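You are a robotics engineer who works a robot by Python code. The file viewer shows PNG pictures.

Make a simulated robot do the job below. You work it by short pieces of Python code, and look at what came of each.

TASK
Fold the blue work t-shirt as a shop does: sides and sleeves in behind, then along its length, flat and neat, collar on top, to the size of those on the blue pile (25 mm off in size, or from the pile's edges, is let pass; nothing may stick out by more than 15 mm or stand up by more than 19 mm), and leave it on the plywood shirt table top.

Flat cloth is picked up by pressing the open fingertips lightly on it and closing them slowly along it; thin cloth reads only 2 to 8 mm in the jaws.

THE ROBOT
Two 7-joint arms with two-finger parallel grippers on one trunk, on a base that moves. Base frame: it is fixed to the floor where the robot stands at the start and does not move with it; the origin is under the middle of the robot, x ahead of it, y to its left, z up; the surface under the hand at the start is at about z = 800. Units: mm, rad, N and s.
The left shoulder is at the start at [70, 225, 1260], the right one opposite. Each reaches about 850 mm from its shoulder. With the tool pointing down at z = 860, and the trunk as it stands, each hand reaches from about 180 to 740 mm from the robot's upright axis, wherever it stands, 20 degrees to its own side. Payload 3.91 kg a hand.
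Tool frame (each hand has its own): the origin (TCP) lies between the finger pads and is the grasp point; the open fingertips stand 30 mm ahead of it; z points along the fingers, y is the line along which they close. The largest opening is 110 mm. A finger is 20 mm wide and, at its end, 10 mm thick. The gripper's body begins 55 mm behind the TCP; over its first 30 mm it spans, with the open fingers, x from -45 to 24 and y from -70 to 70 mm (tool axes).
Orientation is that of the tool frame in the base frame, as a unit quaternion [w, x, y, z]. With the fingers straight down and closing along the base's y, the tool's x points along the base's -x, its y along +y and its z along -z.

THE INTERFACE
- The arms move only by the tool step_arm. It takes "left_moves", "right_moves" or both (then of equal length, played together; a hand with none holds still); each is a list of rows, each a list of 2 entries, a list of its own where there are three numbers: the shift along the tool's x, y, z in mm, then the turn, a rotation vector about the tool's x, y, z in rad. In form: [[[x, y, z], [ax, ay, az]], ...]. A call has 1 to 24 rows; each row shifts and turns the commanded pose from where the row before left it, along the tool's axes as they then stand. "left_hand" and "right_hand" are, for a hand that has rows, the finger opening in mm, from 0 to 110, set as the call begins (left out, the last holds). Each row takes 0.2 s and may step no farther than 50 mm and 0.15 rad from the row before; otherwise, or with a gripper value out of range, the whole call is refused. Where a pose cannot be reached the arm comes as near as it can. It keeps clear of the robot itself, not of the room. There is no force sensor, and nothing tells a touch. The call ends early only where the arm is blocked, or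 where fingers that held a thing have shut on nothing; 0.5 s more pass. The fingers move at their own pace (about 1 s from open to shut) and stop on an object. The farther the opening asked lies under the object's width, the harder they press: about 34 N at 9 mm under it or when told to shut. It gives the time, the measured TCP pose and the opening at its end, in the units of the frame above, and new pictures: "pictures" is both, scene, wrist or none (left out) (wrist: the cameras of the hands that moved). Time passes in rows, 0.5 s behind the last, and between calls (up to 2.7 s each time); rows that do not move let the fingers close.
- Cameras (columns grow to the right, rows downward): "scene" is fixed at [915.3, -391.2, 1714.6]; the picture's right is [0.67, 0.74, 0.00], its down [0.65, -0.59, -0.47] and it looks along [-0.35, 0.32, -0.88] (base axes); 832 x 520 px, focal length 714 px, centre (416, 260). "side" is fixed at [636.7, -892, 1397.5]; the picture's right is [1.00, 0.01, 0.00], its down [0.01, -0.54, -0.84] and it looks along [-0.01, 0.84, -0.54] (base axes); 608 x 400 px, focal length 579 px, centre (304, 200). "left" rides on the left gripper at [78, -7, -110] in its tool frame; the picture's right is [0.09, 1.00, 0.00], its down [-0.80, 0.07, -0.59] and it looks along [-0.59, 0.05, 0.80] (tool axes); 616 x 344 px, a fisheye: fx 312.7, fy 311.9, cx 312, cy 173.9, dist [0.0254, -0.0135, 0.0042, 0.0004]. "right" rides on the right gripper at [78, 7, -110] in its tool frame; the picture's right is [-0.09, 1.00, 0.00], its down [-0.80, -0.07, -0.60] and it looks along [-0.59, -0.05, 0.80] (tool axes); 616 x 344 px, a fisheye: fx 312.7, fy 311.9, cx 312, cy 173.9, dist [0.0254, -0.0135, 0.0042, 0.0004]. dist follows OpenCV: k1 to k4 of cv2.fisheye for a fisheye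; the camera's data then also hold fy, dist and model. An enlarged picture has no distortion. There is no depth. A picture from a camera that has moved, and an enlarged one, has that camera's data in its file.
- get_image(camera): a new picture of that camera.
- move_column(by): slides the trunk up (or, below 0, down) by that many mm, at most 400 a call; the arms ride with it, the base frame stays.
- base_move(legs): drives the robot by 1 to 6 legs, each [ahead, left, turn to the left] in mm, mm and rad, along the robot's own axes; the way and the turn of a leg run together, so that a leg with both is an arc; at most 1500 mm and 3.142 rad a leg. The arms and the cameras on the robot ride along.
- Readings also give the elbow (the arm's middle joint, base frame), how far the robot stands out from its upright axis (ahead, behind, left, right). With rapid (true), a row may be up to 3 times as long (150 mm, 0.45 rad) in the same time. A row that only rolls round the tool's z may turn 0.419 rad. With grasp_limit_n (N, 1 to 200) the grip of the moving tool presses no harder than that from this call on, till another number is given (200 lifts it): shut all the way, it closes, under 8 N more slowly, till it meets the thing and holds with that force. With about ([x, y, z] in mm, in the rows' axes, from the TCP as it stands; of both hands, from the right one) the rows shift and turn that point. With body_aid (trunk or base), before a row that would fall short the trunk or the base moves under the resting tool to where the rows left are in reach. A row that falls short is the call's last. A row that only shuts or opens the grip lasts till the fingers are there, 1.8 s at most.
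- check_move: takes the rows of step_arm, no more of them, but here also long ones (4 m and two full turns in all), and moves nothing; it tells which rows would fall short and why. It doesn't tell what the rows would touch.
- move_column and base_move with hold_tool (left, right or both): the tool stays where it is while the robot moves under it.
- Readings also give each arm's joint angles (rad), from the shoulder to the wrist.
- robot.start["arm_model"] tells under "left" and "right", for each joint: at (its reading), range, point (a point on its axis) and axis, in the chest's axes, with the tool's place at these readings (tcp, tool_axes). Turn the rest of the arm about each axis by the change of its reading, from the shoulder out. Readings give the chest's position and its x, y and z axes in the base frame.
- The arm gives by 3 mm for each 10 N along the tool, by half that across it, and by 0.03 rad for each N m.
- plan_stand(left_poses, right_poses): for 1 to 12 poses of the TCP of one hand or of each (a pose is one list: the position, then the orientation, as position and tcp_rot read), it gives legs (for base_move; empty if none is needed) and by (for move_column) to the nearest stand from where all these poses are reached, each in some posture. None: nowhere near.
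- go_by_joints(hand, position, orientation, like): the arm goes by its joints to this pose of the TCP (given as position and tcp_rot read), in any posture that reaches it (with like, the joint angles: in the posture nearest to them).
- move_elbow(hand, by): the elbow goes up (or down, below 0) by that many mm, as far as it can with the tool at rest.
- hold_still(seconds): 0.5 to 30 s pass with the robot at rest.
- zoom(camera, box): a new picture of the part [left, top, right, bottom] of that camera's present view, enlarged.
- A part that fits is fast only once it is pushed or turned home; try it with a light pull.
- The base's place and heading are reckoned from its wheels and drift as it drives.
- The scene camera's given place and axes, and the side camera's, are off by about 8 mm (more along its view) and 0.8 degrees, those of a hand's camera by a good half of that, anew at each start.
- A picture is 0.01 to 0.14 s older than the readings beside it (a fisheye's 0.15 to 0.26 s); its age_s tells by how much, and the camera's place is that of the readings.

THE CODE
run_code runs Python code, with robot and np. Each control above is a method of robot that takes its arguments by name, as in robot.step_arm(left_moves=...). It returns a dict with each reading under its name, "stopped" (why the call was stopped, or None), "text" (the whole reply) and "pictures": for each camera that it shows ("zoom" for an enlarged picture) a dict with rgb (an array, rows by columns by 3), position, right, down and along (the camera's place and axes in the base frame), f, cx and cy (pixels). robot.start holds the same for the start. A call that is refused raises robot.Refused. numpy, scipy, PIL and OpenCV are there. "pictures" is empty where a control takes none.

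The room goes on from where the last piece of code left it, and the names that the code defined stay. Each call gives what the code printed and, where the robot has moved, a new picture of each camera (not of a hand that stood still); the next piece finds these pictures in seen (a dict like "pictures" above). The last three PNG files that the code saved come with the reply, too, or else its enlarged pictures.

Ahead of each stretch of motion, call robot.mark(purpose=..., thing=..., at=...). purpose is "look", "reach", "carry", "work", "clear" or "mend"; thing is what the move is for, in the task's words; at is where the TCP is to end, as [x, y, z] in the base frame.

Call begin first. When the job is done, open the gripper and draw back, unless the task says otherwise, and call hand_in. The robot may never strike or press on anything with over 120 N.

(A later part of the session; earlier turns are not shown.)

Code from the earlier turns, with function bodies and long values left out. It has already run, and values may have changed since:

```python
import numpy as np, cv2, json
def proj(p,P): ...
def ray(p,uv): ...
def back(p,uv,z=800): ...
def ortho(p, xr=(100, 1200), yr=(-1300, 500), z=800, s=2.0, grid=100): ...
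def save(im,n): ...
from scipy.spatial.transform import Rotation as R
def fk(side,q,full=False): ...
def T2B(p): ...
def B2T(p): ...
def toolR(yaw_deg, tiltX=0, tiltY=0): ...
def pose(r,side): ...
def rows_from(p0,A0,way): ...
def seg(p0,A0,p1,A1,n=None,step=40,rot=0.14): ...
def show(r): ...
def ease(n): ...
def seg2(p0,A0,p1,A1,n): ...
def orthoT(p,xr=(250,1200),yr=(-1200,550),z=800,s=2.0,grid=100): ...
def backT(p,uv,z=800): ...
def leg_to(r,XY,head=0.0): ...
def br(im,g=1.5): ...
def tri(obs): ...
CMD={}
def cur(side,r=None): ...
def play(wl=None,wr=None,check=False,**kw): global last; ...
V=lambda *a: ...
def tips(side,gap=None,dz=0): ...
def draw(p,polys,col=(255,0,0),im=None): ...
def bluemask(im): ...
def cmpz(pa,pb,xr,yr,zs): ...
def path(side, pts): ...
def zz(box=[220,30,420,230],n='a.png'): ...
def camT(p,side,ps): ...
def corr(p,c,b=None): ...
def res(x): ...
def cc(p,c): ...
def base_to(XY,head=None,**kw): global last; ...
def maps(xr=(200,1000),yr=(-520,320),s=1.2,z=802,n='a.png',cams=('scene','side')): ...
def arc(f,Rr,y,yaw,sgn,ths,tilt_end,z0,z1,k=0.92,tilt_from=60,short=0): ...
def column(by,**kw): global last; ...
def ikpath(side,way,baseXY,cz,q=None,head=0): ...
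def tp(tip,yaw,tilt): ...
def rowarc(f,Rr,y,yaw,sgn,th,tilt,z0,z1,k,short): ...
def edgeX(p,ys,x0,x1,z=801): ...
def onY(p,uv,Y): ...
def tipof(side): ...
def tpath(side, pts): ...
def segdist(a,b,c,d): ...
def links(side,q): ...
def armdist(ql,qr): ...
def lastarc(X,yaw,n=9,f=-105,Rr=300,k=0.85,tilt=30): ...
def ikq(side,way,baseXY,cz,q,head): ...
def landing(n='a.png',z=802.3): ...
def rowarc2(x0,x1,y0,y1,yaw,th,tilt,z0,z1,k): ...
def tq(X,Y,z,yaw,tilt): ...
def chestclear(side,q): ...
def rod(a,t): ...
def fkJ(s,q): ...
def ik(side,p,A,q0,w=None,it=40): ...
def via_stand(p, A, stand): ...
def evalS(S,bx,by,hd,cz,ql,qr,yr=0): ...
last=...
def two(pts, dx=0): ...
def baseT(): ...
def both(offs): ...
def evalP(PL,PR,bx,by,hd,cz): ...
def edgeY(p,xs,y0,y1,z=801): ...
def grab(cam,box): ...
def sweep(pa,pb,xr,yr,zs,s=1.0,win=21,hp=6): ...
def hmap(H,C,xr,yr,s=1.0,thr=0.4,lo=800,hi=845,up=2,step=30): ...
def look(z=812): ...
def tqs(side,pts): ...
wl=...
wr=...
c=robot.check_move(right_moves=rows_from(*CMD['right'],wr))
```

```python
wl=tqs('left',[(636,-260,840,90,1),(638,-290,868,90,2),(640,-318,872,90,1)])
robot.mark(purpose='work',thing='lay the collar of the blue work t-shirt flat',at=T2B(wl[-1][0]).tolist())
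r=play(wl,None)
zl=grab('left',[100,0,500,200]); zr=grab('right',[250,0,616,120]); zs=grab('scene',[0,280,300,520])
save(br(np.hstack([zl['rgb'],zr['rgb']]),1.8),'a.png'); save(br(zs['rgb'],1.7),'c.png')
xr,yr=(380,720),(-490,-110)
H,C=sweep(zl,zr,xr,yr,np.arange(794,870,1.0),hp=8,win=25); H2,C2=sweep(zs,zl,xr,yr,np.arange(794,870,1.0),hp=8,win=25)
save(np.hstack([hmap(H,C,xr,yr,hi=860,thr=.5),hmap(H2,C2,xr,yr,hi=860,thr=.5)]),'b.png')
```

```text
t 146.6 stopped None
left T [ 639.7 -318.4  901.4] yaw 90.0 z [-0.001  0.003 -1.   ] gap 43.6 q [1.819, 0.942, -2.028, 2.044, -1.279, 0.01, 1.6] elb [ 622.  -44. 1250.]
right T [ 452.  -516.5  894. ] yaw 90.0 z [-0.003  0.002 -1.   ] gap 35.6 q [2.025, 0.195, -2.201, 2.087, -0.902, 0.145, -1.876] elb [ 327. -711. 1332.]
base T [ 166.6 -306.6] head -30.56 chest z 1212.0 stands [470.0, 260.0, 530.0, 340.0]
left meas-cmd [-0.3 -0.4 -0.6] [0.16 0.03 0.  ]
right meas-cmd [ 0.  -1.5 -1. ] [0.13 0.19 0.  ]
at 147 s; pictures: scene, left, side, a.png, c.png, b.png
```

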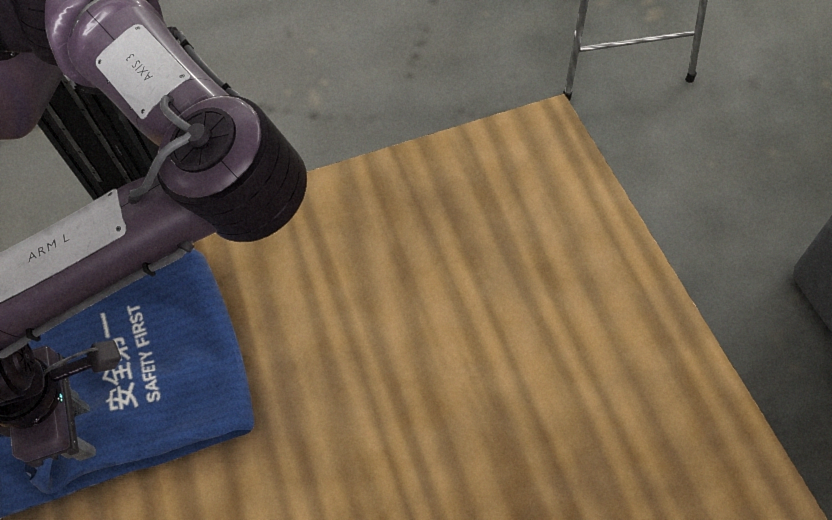

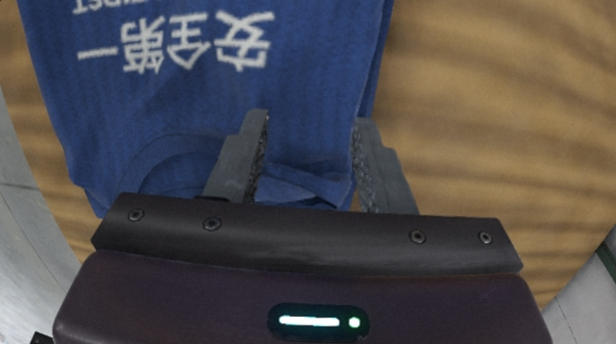

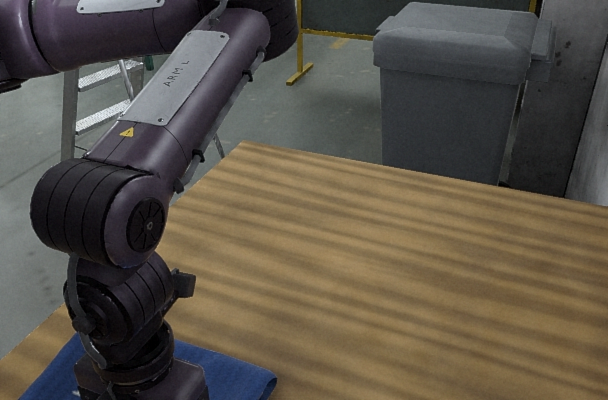

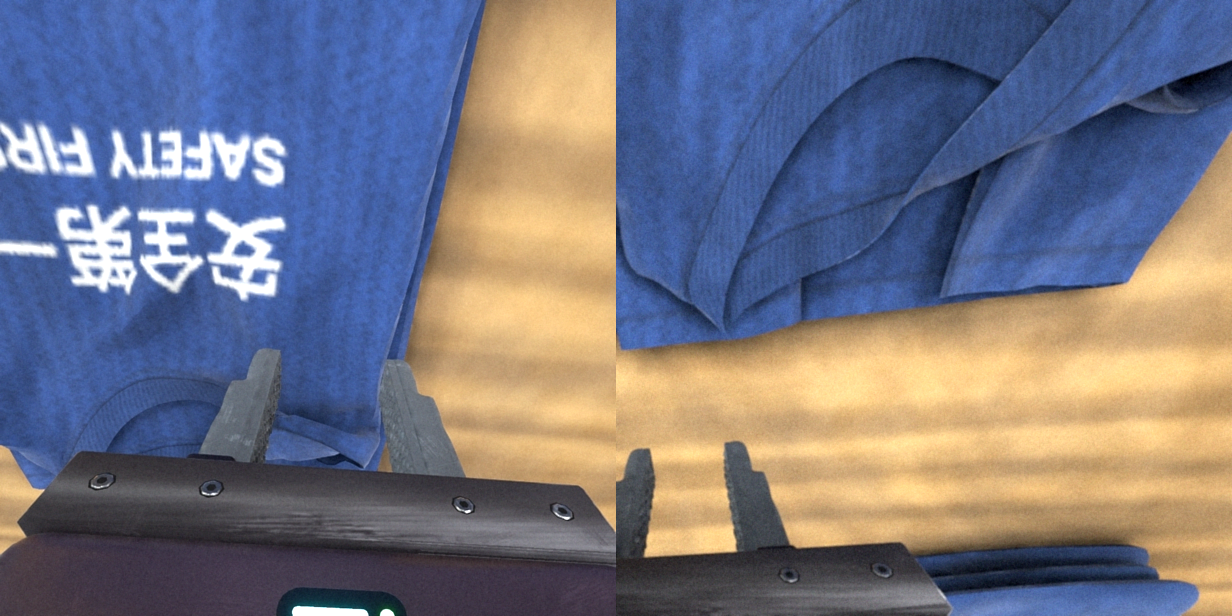

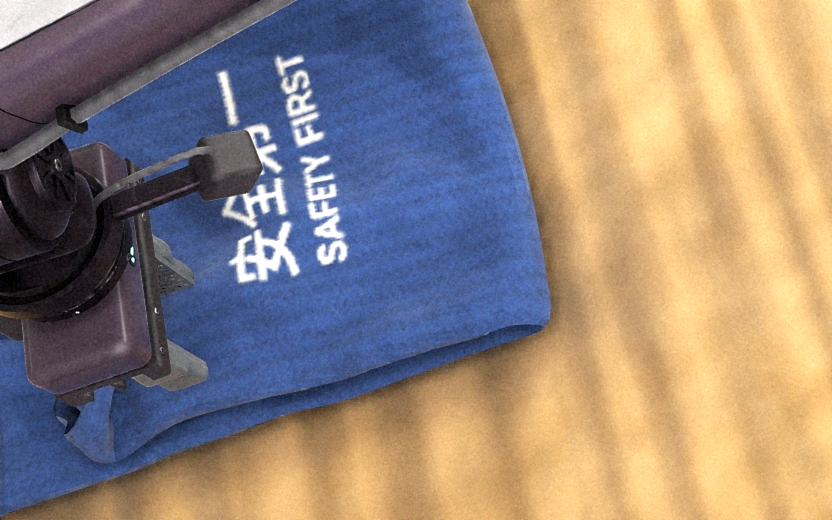

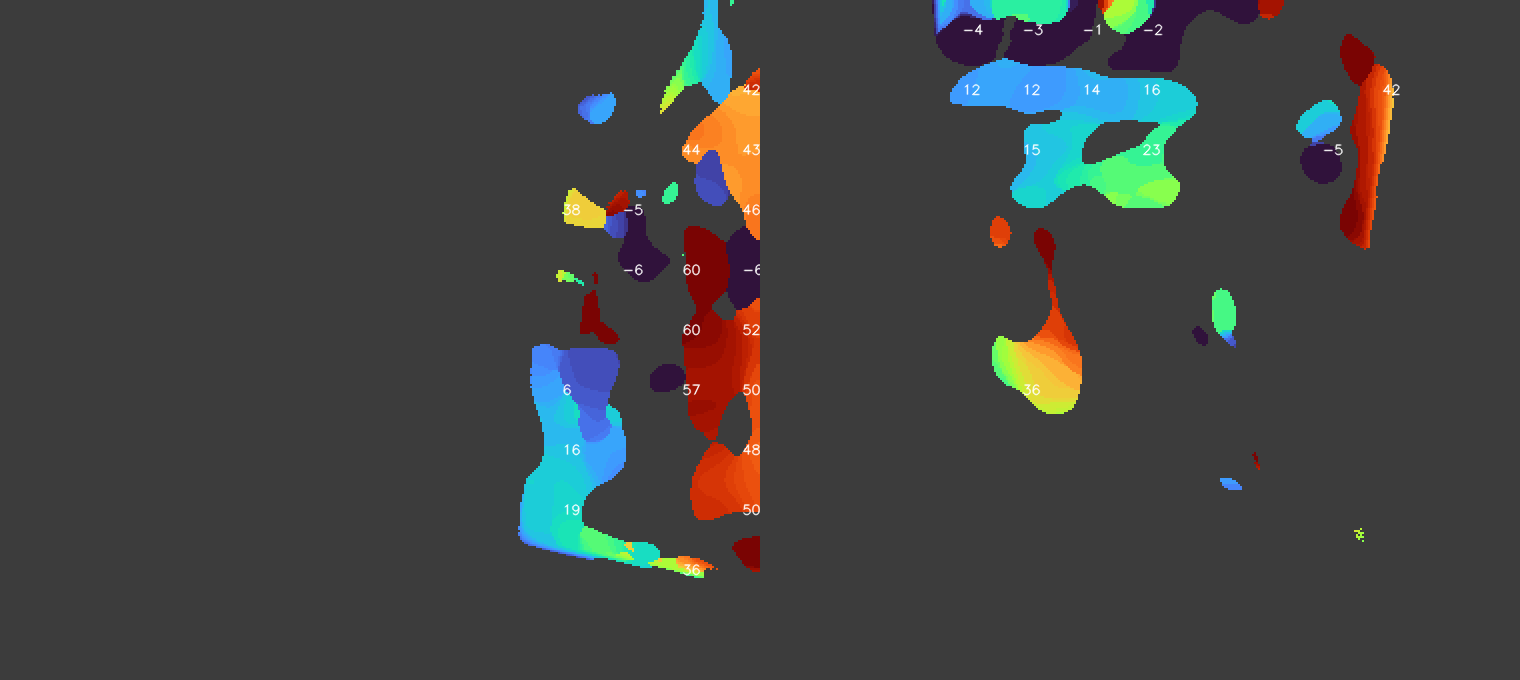

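```python
OFF=np.zeros(3)
def shift(p,o=None):
    o=OFF if o is None else o
    q=dict(p); c0=T2B(V(550,-300,0)); Rz=R.from_euler('z',o[2]).as_matrix()
    q['position']=Rz@(p['position']-c0)+c0+T2B(V(o[0],o[1],0))
    for k in('right','down','along'): q[k]=Rz@p[k]
    return q
def feat(im,hp=10):
    f=im.astype(np.float32); v=(f.sum(-1)>0)
    wood=((f[...,0]>f[...,2]*1.35)&v).astype(np.float32); wood=cv2.erode(wood,np.ones((9,9)))
    g=np.log(f.mean(-1)+8); m=cv2.GaussianBlur(g*wood,(0,0),hp)/(cv2.GaussianBlur(wood,(0,0),hp)+1e-6)
    return cv2.GaussianBlur((g-m)*wood,(0,0),1),wood
def regist(ph,ps,xr,yr,rng=10):
    a,ma=feat(orthoT(ph,xr,yr,800,1,0)); b,mb=feat(orthoT(ps,xr,yr,800,1,0)); best=[]
    for di in range(-rng,rng+1):
        for dj in range(-rng,rng+1):
            a2=np.roll(a,(di,dj),(0,1)); m=np.roll(ma,(di,dj),(0,1))*mb
            best.append(((a2*b*m).sum()/np.sqrt((a2*a2*m).sum()*(b*b*m).sum()+1e-9),-di,-dj))
    return sorted(best)[::-1][:4]
PLn=cc(robot.get_image(camera='left')['pictures']['left'],'left'); PSn=cc(robot.get_image(camera='scene')['pictures']['scene'],'scene'); PRn=cc(robot.get_image(camera='right')['pictures']['right'],'right')
zl2=grab('left',[380,0,616,200])
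print(regist(zl2,PSn,(690,900),(-400,-150))); print(regist(zl,PSn,(690,800),(-350,-150)))
print('table edge R',edgeX(PRn,[-480,-520,-560],305,345,800))
save(np.hstack([br(orthoT(zl,(420,760),(-420,-110),825,0.5,20),1.7),br(orthoT(zs,(420,760),(-420,-110),825,0.5,20),1.7)]),'a.png')
```

```text
[(np.float32(0.8096129), 0, -7), (np.float32(0.80620086), 0, -6), (np.float32(0.80199593), 0, -8), (np.float32(0.79243773), 0, -5)]
[(np.float32(0.8641394), 0, -7), (np.float32(0.85807), 0, -8), (np.float32(0.8572852), 0, -6), (np.float32(0.84806556), 1, -7)]
table edge R [321.5, 322.0, 322.5]
at 147 s; pictures: a.png
```

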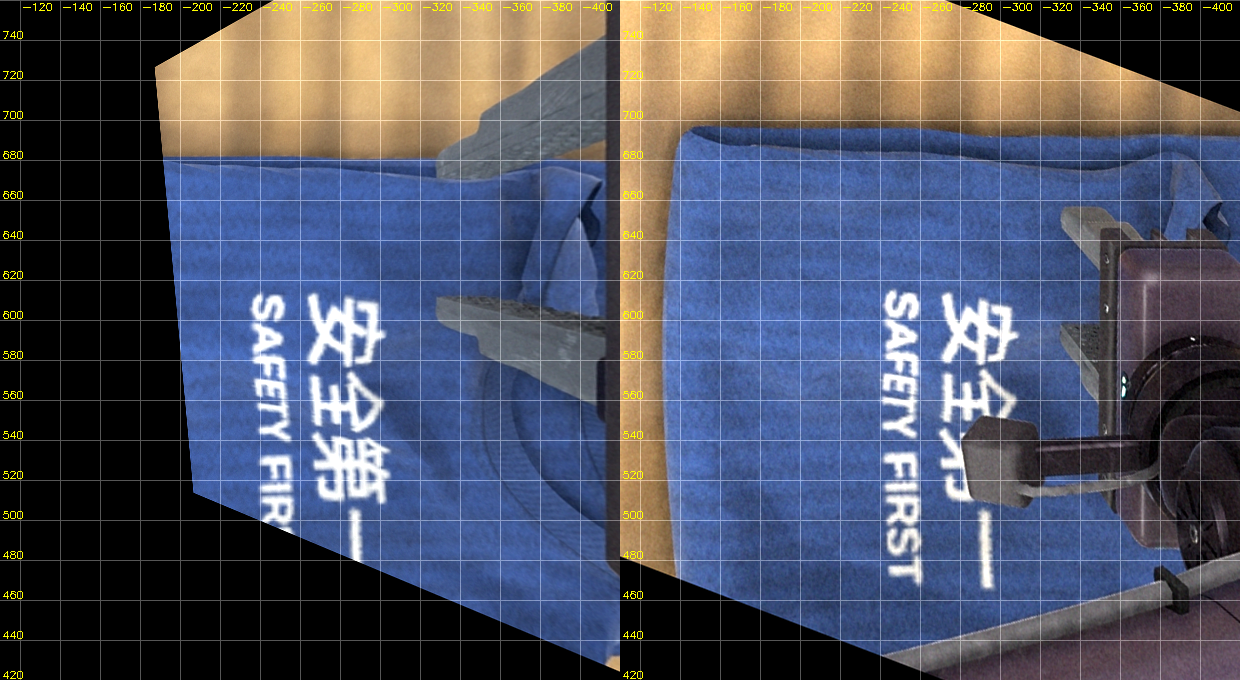

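```python
OFF=V(0,-7,0)
xr,yr=(380,720),(-490,-110)
zl3=grab('left',[0,0,330,220]); zs2=grab('scene',[0,230,300,520])
H,C=sweep(zs2,shift(zl),xr,yr,np.arange(794,870,1.0),hp=8,win=25); H2,C2=sweep(zs2,shift(zl3),xr,yr,np.arange(794,870,1.0),hp=8,win=25)
m=C2>C; H[m]=H2[m]; C[m]=C2[m]
zd=grab('side',[0,290,300,400]); H3,C3=sweep(zs2,zd,xr,yr,np.arange(794,870,1.0),hp=8,win=25)
save(np.hstack([hmap(H,C,xr,yr,hi=860,thr=.5),hmap(H3,C3,xr,yr,hi=860,thr=.5)]),'b.png')
```

```text
at 147 s; pictures: b.png
```

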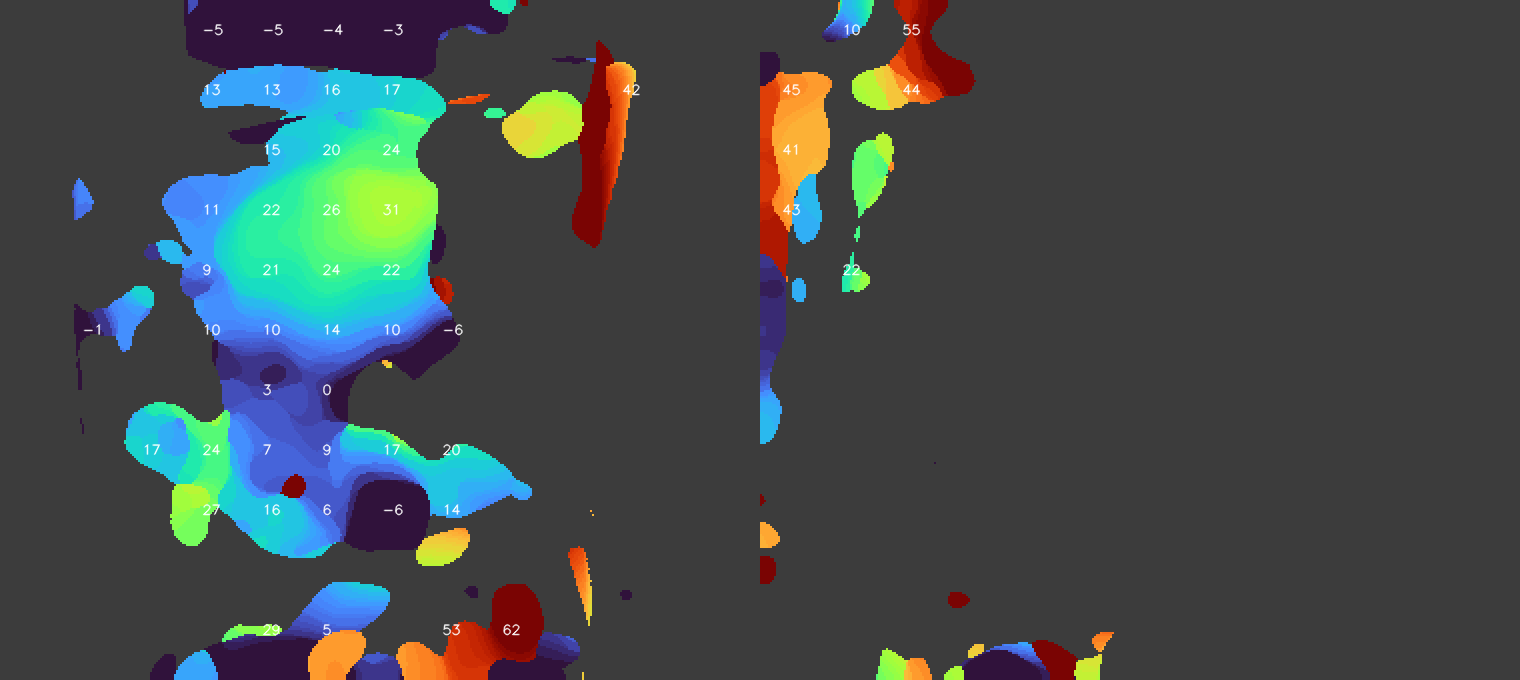

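```python
show(last)
zr=grab('right',[200,0,420,60]); zl=grab('left',[20,120,200,260]); zl4=grab('left',[230,120,400,240]); zs=grab('scene',[0,400,140,520])
save(br(np.hstack([zr['rgb'],zl['rgb']]),1.8),'a.png'); save(br(zl4['rgb'],1.8),'b.png'); save(br(zs['rgb'],1.8),'c.png')
```

```text
t 146.6 stopped None
left T [ 639.7 -318.4  901.4] yaw 90.0 z [-0.001  0.003 -1.   ] gap 43.6 q [1.819, 0.942, -2.028, 2.044, -1.279, 0.01, 1.6] elb [ 622.  -44. 1250.]
right T [ 452.  -516.5  894. ] yaw 90.0 z [-0.003  0.002 -1.   ] gap 35.6 q [2.025, 0.195, -2.201, 2.087, -0.902, 0.145, -1.876] elb [ 327. -711. 1332.]
base T [ 166.6 -306.6] head -30.56 chest z 1212.0 stands [470.0, 260.0, 530.0, 340.0]
at 147 s; pictures: a.png, b.png, c.png
```

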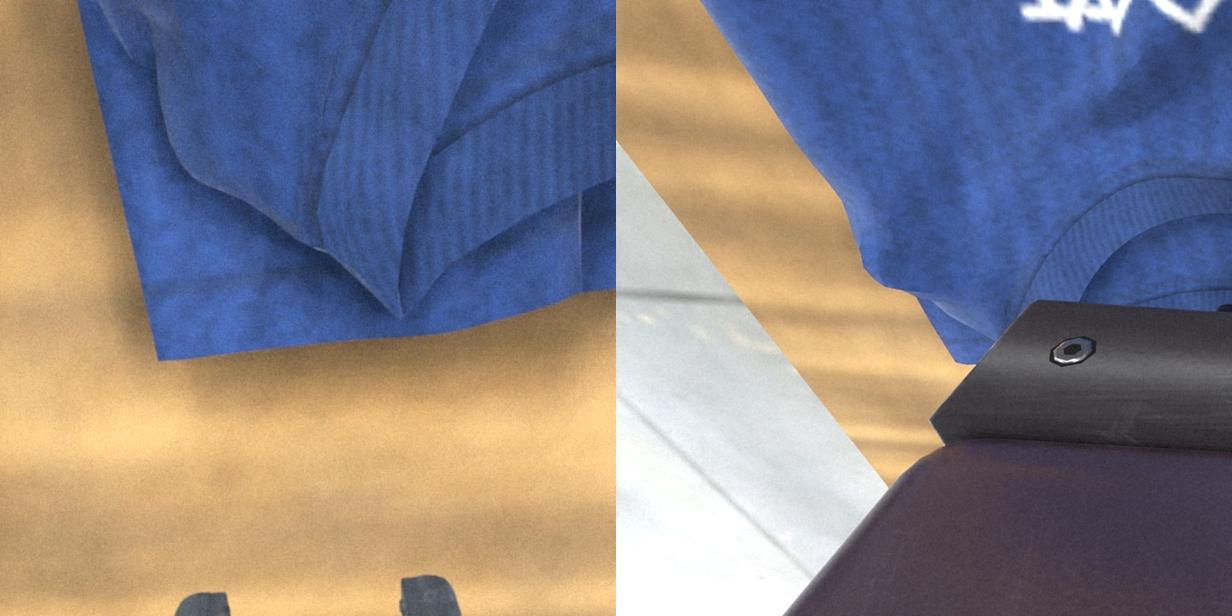

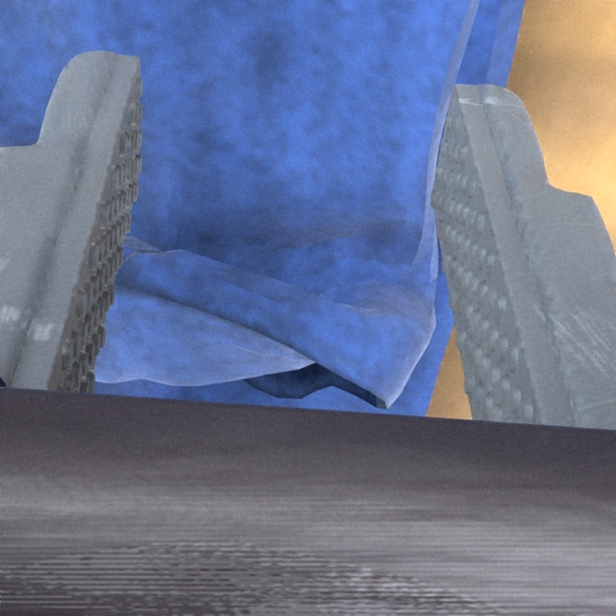

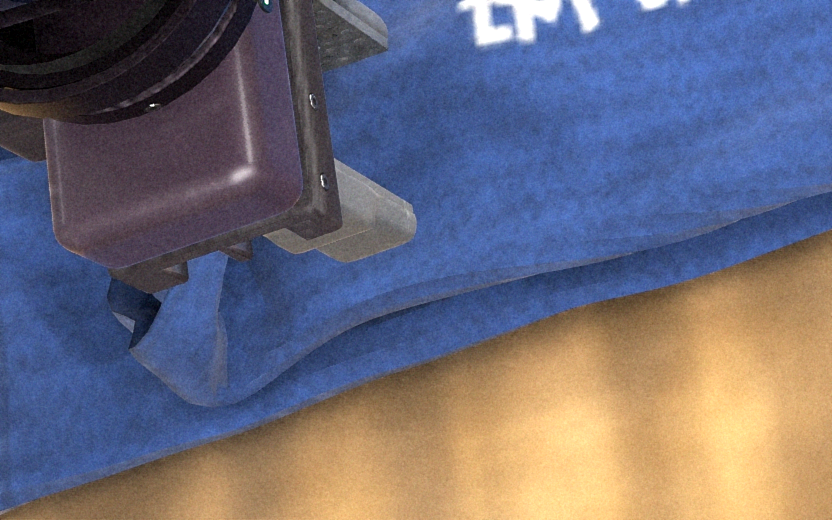

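```python
print('hem corner',tri([(zr,(159,360)),(zl,(341,362))]),backT(zr,(159,360),804))
print('near corner',tri([(zr,(197,180)),(zl,(268,287))]))
print('kink',tri([(zr,(155,55)),(zl,(247,262))]))
for z in(812,820,828): print(z,backT(zr,[(197,180),(320,249),(401,318),(155,55)],z).round(0).tolist())
zr2=grab('right',[380,0,616,70]); save(br(zr2['rgb'],1.8),'a.png')
for z in(830,845,860): print(z,backT(zl4,[(388,407),(435,315),(330,300),(130,240),(315,362)],z).round(0).tolist())
xr,yr=(390,560),(-480,-330)
H,C=sweep(zr,zl,xr,yr,np.arange(796,860,1.0),s=0.5,hp=10,win=30); save(np.hstack([hmap(H,C,xr,yr,hi=850,thr=.45),br(orthoT(zr,xr,yr,820,0.25,20),1.8)]),'b.png')
```

```text
hem corner (array([ 416.9, -469.5,  808.7]), array([0.8, 0.8])) [ 415.30546057 -469.83824488  804.        ]
near corner (array([ 425.5, -424.6,  819.9]), array([12.2, 12.2]))
kink (array([ 423.5, -407.4,  822. ]), array([8.6, 8.6]))
812 [[433.0, -434.0, 812.0], [458.0, -449.0, 812.0], [476.0, -464.0, 812.0], [428.0, -413.0, 812.0]]
820 [[434.0, -434.0, 820.0], [458.0, -448.0, 820.0], [475.0, -463.0, 820.0], [429.0, -413.0, 820.0]]
828 [[435.0, -434.0, 828.0], [458.0, -447.0, 828.0], [474.0, -462.0, 828.0], [431.0, -414.0, 828.0]]
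830 [[669.0, -406.0, 830.0], [676.0, -379.0, 830.0], [653.0, -377.0, 830.0], [611.0, -366.0, 830.0], [652.0, -395.0, 830.0]]
845 [[666.0, -393.0, 845.0], [672.0, -368.0, 845.0], [651.0, -366.0, 845.0], [613.0, -356.0, 845.0], [650.0, -382.0, 845.0]]
860 [[664.0, -380.0, 860.0], [669.0, -357.0, 860.0], [650.0, -355.0, 860.0], [615.0, -346.0, 860.0], [649.0, -370.0, 860.0]]
at 147 s; pictures: a.png, b.png
```

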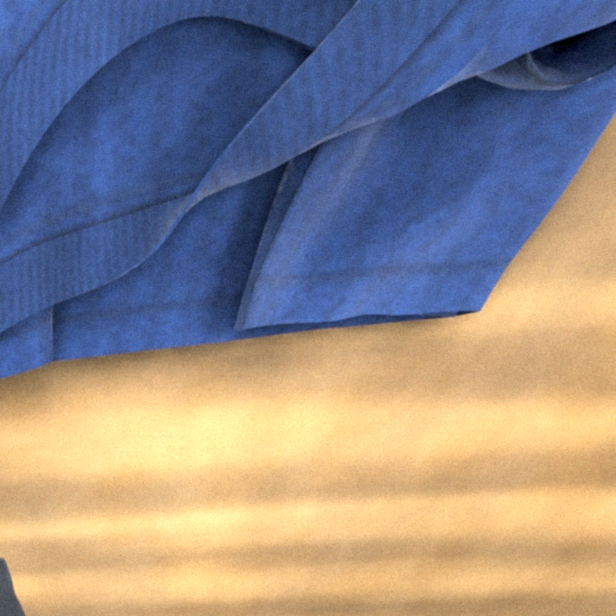

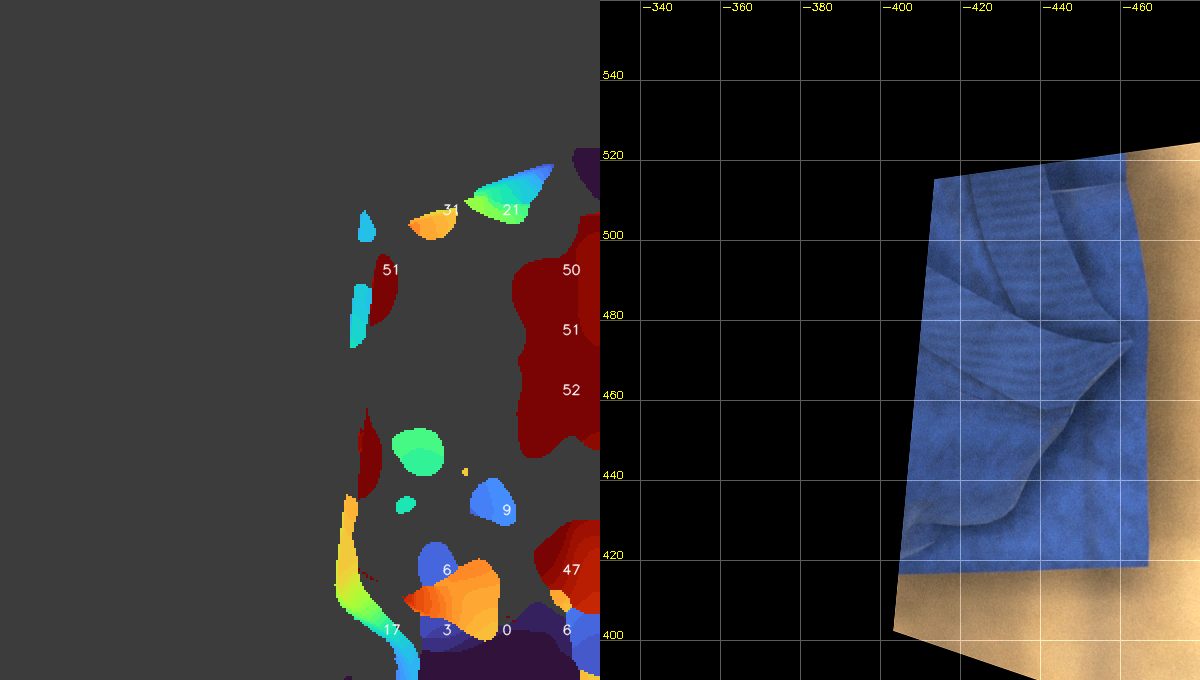

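```python
wl=seg2(*CMD['left'],*tq(652,-380,885,0,0),14)
p1,A1=tq(446,-478,858,0,38); wr=seg2(*CMD['right'],p1,A1,15); wl=wl+[wl[-1]]
print(max(np.linalg.norm(x[1]) for x in rows_from(*CMD['right'],wr)),max(np.linalg.norm(x[1]) for x in rows_from(*CMD['left'],wl)))
c=robot.check_move(left_moves=rows_from(*CMD['left'],wl),right_moves=rows_from(*CMD['right'],wr)); print(c['text'])
ZRprev,ZLprev,ZR2prev=zr,zl4,zr2
if 'every row' in c['text']:
    robot.mark(purpose='mend',thing='shoulders of the blue work t-shirt',at=T2B([652,-380,858]).tolist())
    r=play(wl,wr,left_hand=72,right_hand=30)
    zl=grab('left',[200,20,420,240]); zr=grab('right',[170,0,410,200])
    save(br(np.hstack([zl['rgb'],zr['rgb']]),1.8),'a.png')
    zs=grab('scene',[0,280,200,520]); save(br(zs['rgb'],1.8),'c.png')
```

```text
0.13962498120559635 0.13967722439429853
every row is in reach
t 150.7 stopped None
left T [ 650.7 -381.4  915.3] yaw -0.1 z [ 0.  0. -1.] gap 71.6 q [1.911, 0.7, -2.103, 1.897, -1.197, 0.145, 0.117] elb [ 632. -111. 1281.]
right T [ 446.  -496.8  881.2] yaw 0.2 z [-0.004  0.619 -0.786] gap 30.4 q [1.62, 0.709, -2.03, 2.014, -0.71, 0.347, -0.791] elb [ 228. -814. 1213.]
base T [ 166.6 -306.6] head -30.56 chest z 1210.1 stands [540.0, 260.0, 480.0, 480.0]
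left meas-cmd [-1.3 -1.4  0.3] [ 0.    0.   -0.08]
right meas-cmd [-0.  -0.4 -0.4] [0.21 0.14 0.18]
at 151 s; pictures: scene, right, left, side, a.png, c.png
```

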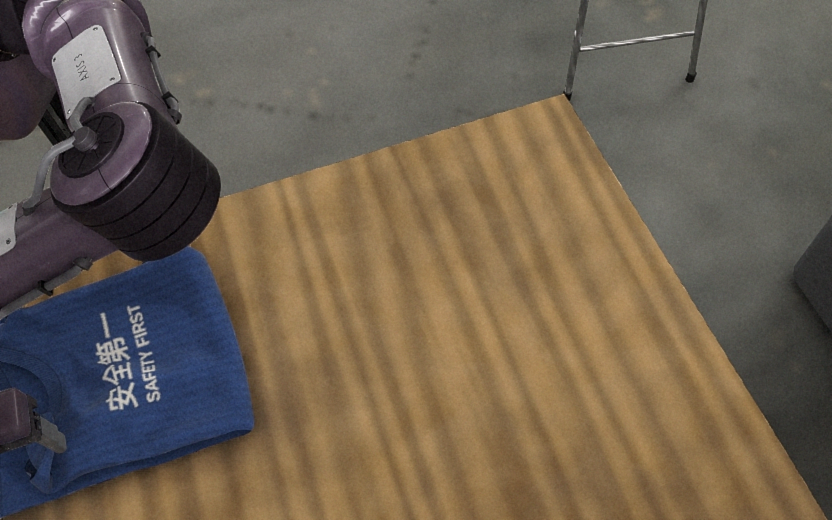

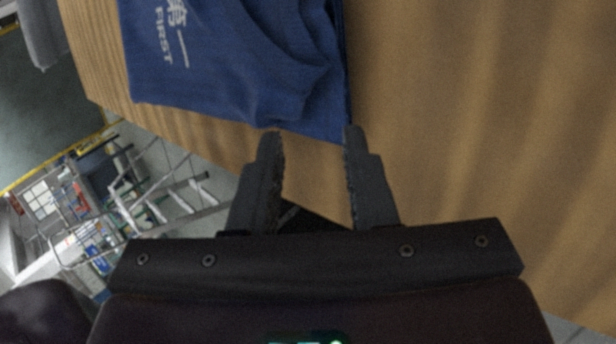

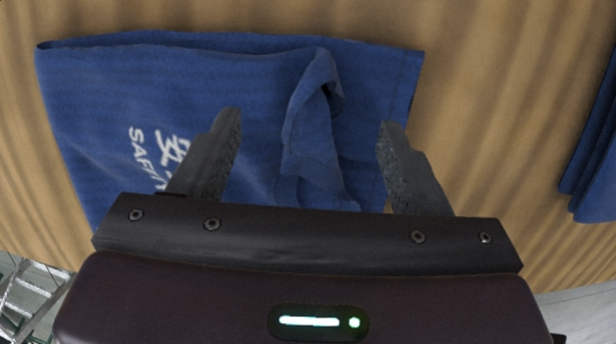

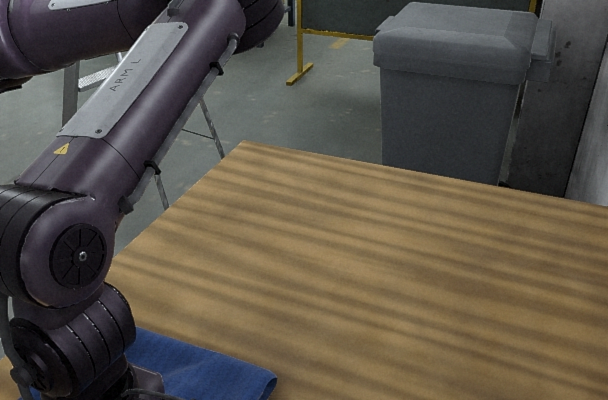

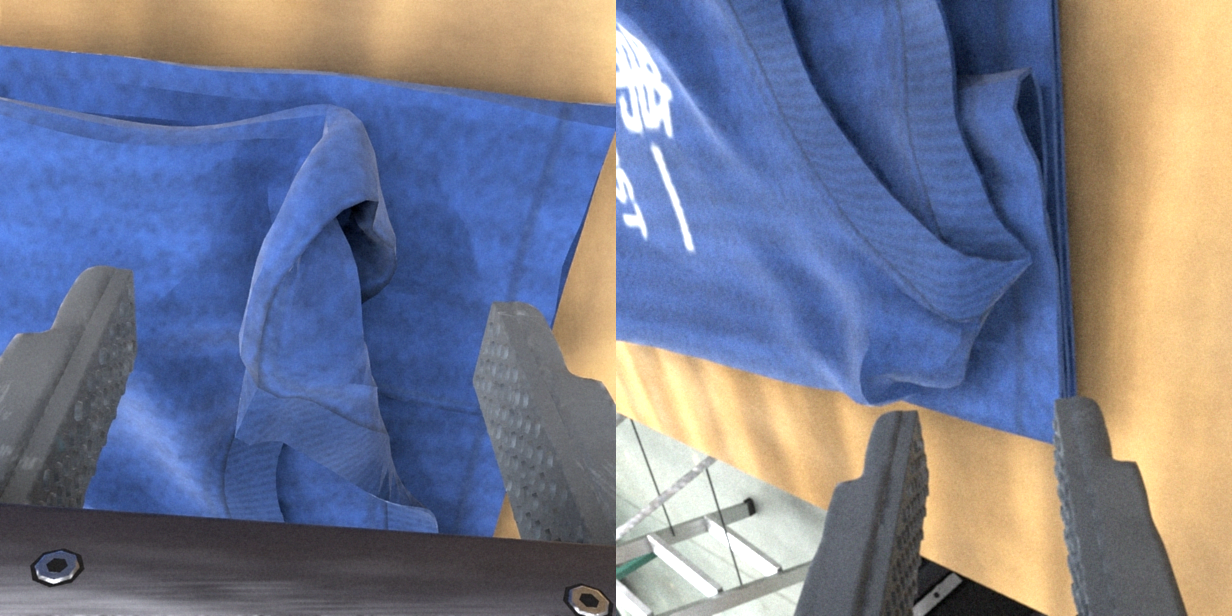

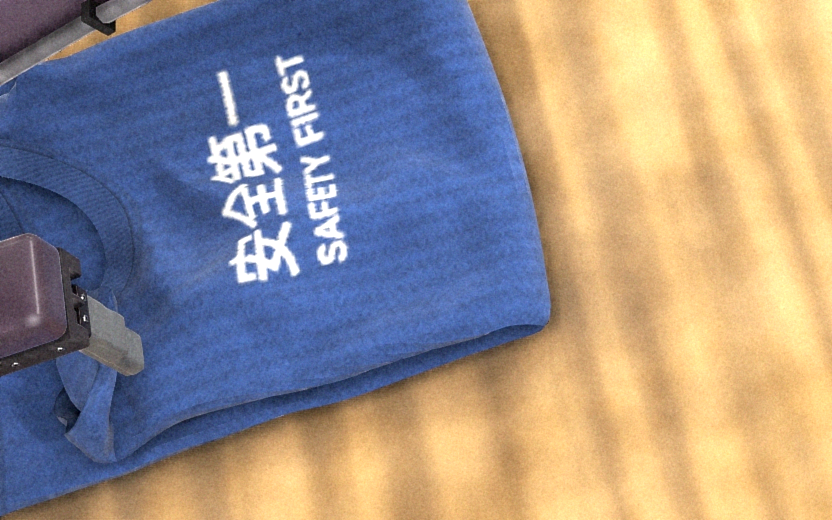

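```python
print('near tip',tri([(ZRprev,(401,318)),(zr,(415,262))]))
print('near collar base',tri([(ZRprev,(320,249)),(zr,(366,319))]))
print('near corner',tri([(ZRprev,(190,175)),(zr,(345,385))]))
print('flap hem',tri([(ZRprev,(582,293)),(zr,(413,69))]))
print('far tip',tri([(ZLprev,(128,238)),(zl,(237,436))]))
print('far corner',tri([(ZLprev,(388,407)),(zl,(376,201))]))
print('far kink',tri([(ZLprev,(435,315)),(zl,(335,106))]))
print('far junction',tri([(ZLprev,(315,362)),(zl,(337,218))]))
xr,yr=(560,700),(-440,-300)
H,C=sweep(ZLprev,zl,xr,yr,np.arange(796,880,1.0),s=0.5,hp=10,win=30)
xr2,yr2=(400,540),(-480,-340)
H2,C2=sweep(ZRprev,zr,xr2,yr2,np.arange(796,880,1.0),s=0.5,hp=10,win=30)
save(np.hstack([hmap(H,C,xr,yr,hi=860,thr=.45),hmap(H2,C2,xr2,yr2,hi=860,thr=.45)]),'b.png')
```

```text
near tip (array([ 475.7, -463.3,  816.6]), array([0.6, 0.6]))
near collar base (array([ 458.5, -447.6,  820.4]), array([0.8, 0.8]))
near corner (array([ 432.5, -432.4,  816.5]), array([0.5, 0.5]))
flap hem (array([ 518.3, -462.5,  811.9]), array([1.2, 1.2]))
far tip (array([ 606.6, -359.2,  851.4]), array([9., 9.]))
far corner (array([ 666. , -394.1,  844.3]), array([0.8, 0.8]))
far kink (array([ 679. , -384.4,  821.4]), array([1.9, 1.9]))
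far junction (array([ 653.7, -388. ,  834.9]), array([3.4, 3.4]))
at 151 s; pictures: b.png
```

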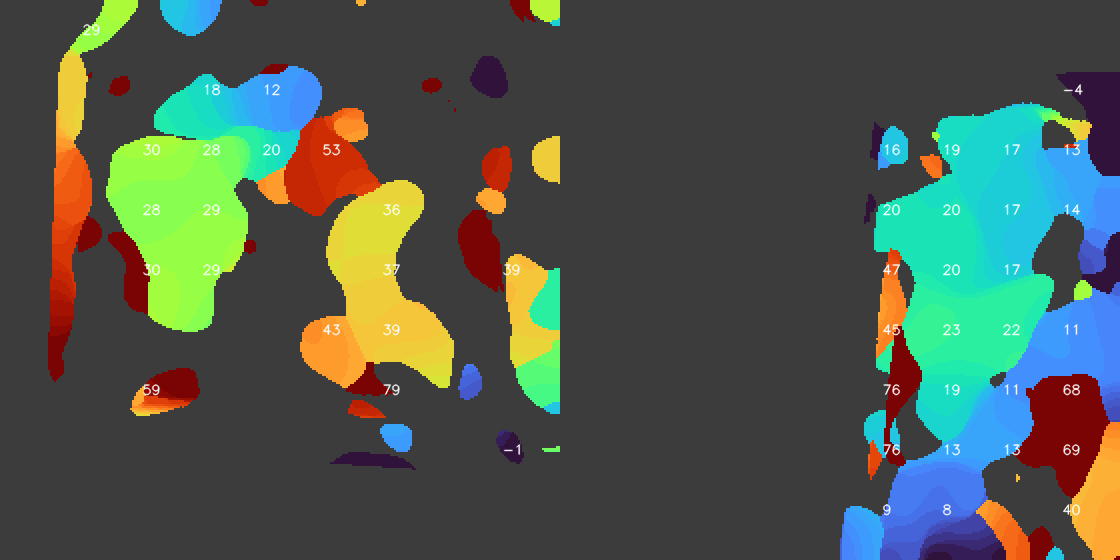

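```python
def tqp(side,pts):
    p,A=CMD[side]; w=[]
    for X,Y,z,t,n in pts:
        p1,A1=tq(X,Y,z,0,t); w+=seg(p,A,p1,A1,n); p,A=p1,A1
    return w
wl=tqp('left',[(647,-383,845,0,4),(647,-383,826,0,5)])
wr=tqp('right',[(452,-447,835,38,3),(452,-444,823,38,2),(452,-412,823,38,4)])
c=robot.check_move(left_moves=rows_from(*CMD['left'],wl),right_moves=rows_from(*CMD['right'],wr)); print(c['text'])
if 'every row' in c['text']:
    r=play(wl,wr)
    zz(box=[200,20,420,240])
```

```text
every row is in reach
t 152.9 stopped None
left T [ 646.2 -383.8  856. ] yaw -0.1 z [-0.002  0.002 -1.   ] gap 71.6 q [1.784, 0.651, -2.155, 1.834, -1.089, 0.047, 0.106] elb [ 639. -128. 1254.]
right T [ 452.2 -430.3  846.3] yaw 0.2 z [-0.004  0.619 -0.786] gap 30.4 q [1.485, 0.52, -2.009, 1.955, -0.648, 0.199, -0.721] elb [ 277. -787. 1180.]
base T [ 166.6 -306.6] head -30.56 chest z 1211.6 stands [540.0, 260.0, 470.0, 430.0]
left meas-cmd [-0.8 -0.8 -0. ] [ 0.09  0.13 -0.08]
right meas-cmd [ 0.2  0.2 -0.3] [0.21 0.14 0.18]
at 153 s; pictures: scene, right, left, side, a.png
```

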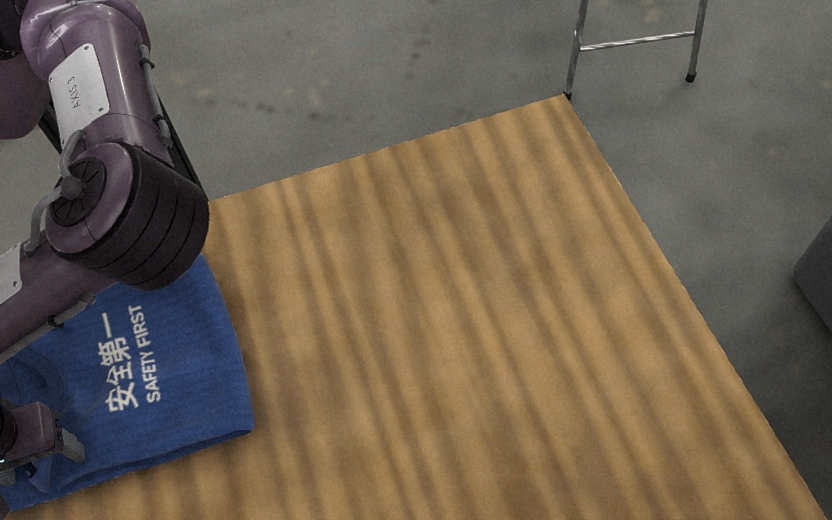

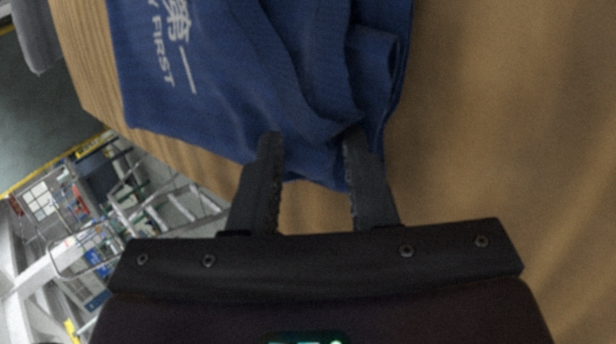

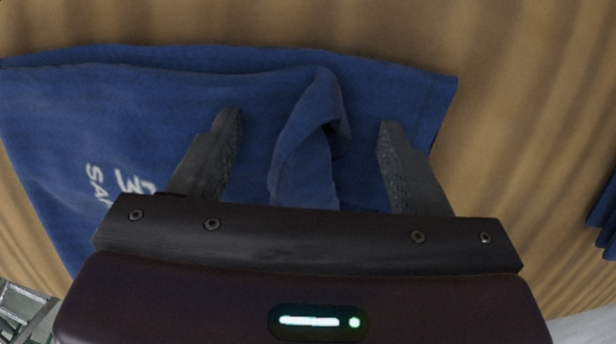

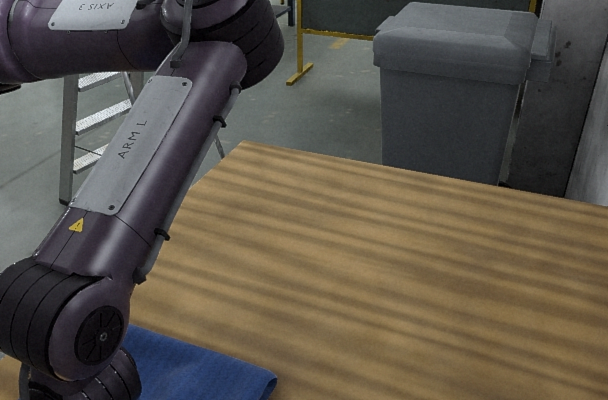

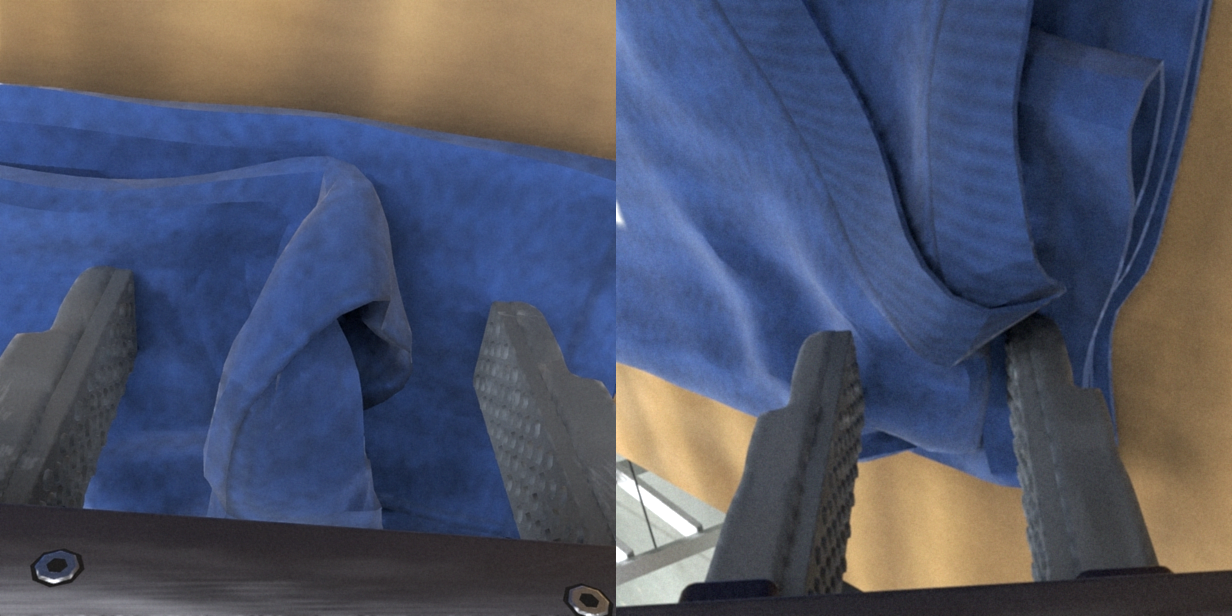

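```python
r=play([CMD['left']]*2,tqp('right',[(452,-413,827,38,1),(452,-413,827,38,1)]),left_hand=0,right_hand=30,grasp_limit_n=20)
print('gap',last['left_finger_gap'])
wl=tqp('left',[(652,-396,842,8,2),(655,-402,858,15,2)])
c=robot.check_move(left_moves=rows_from(*CMD['left'],wl)); print(c['text'])
if 'every row' in c['text']: r=play(wl,None)
zl,zr=zz(box=[200,20,420,240]); zl=cc(zl,'left'); zr=cc(zr,'right')
Mh=look(812)
```

```text
t 154.4 stopped None
left T [ 646.4 -383.2  856.5] yaw 0.0 z [ 0.  0. -1.] gap 41.8 q [1.785, 0.654, -2.155, 1.836, -1.091, 0.045, 0.106] elb [ 639. -127. 1254.]
right T [ 452.  -431.4  850.4] yaw 0.2 z [-0.004  0.619 -0.786] gap 30.4 q [1.492, 0.527, -2.004, 1.963, -0.653, 0.204, -0.716] elb [ 275. -788. 1182.]
base T [ 166.5 -306.5] head -30.56 chest z 1211.6 stands [540.0, 260.0, 470.0, 430.0]
left meas-cmd [-0.6 -0.2  0.5] [0.   0.   0.03]
right meas-cmd [-0.   0.1 -0.2] [0.21 0.14 0.18]
gap 41.8
every row is in reach
t 156.1 stopped None
left T [ 653.8 -411.9  887.4] yaw 0.0 z [ 0.005  0.261 -0.965] gap 3.6 q [1.838, 0.326, -2.18, 1.588, -1.312, 0.281, 0.141] elb [ 626. -222. 1277.]
right T [ 451.7 -432.2  850.6] yaw 0.2 z [-0.004  0.619 -0.786] gap 30.4 q [1.492, 0.527, -2.005, 1.963, -0.653, 0.202, -0.717] elb [ 275. -788. 1183.]
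base T [ 166.6 -306.6] head -30.56 chest z 1212.0 stands [580.0, 260.0, 380.0, 430.0]
left meas-cmd [-1.2 -2.2  0.4] [ 0.15 -0.31  0.03]
right meas-cmd [-0.3 -0.7 -0. ] [0.21 0.14 0.18]
at 157 s; pictures: scene, right, left, side, a.png, b.png
```

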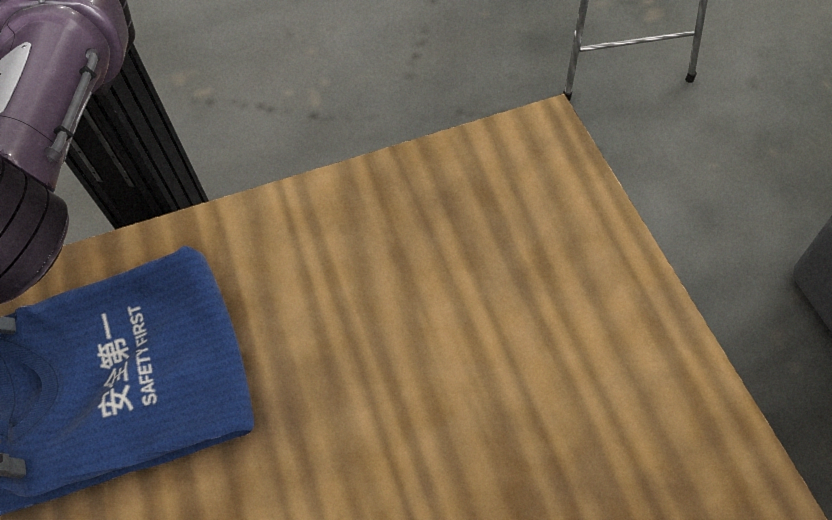

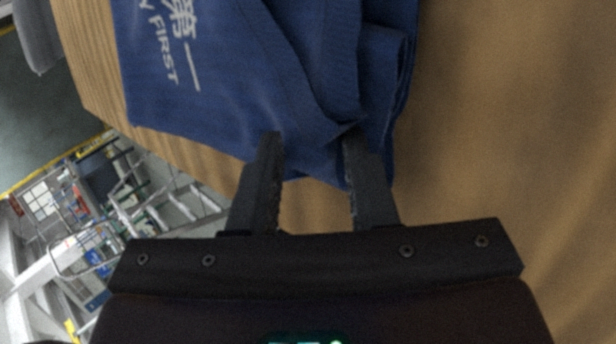

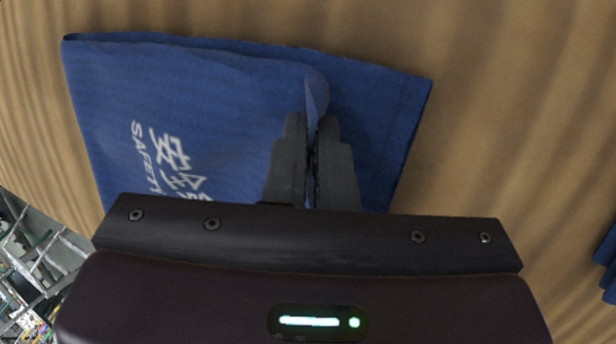

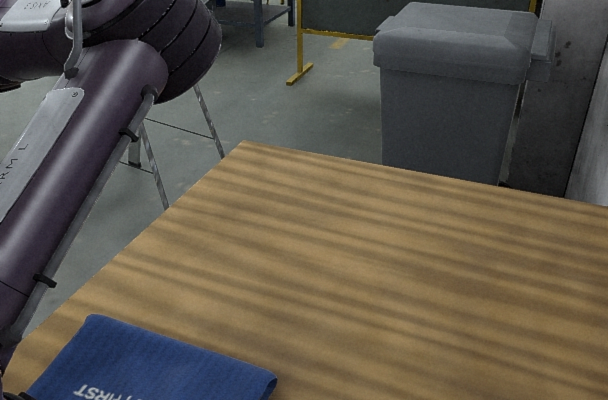

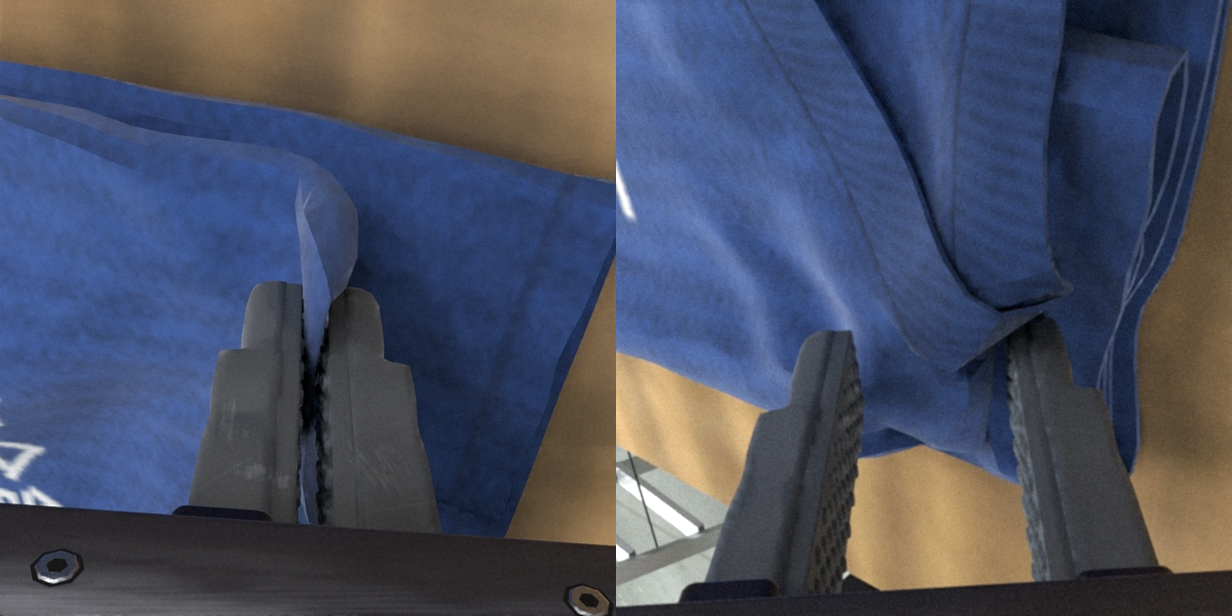

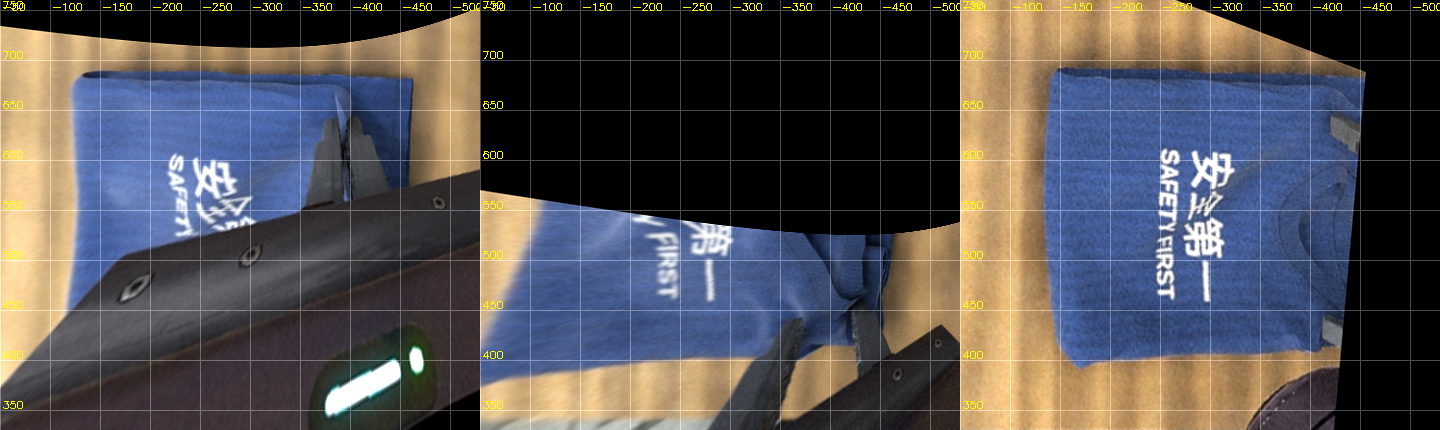

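```python
def onX(p,uv,X):
    d=B2T(ray(p,uv)); o=B2T(p['position']); t=(X-o[0])/d[...,0]; return o+t[...,None]*d
pR,AR_=cur('right')
for uv,X in(((345,370),458),((372,450),432),((380,400),446),((456,293),475)):
    P=onX(zr,uv,X); print(uv,P.round(1),'tool',(AR_.T@(P-pR)).round(1))
```

```text
(345, 370) [ 458.  -424.8  832.4] tool [ 6.3  5.5 18.8]
(372, 450) [ 432.  -423.7  823.5] tool [-19.7  10.1  26.6]
(380, 400) [ 446.  -426.2  823. ] tool [-5.7 12.4 25.4]
(456, 293) [ 475.  -444.1  823.2] tool [23.3 26.3 14. ]
at 157 s; pictures: none, as the robot has not moved
```

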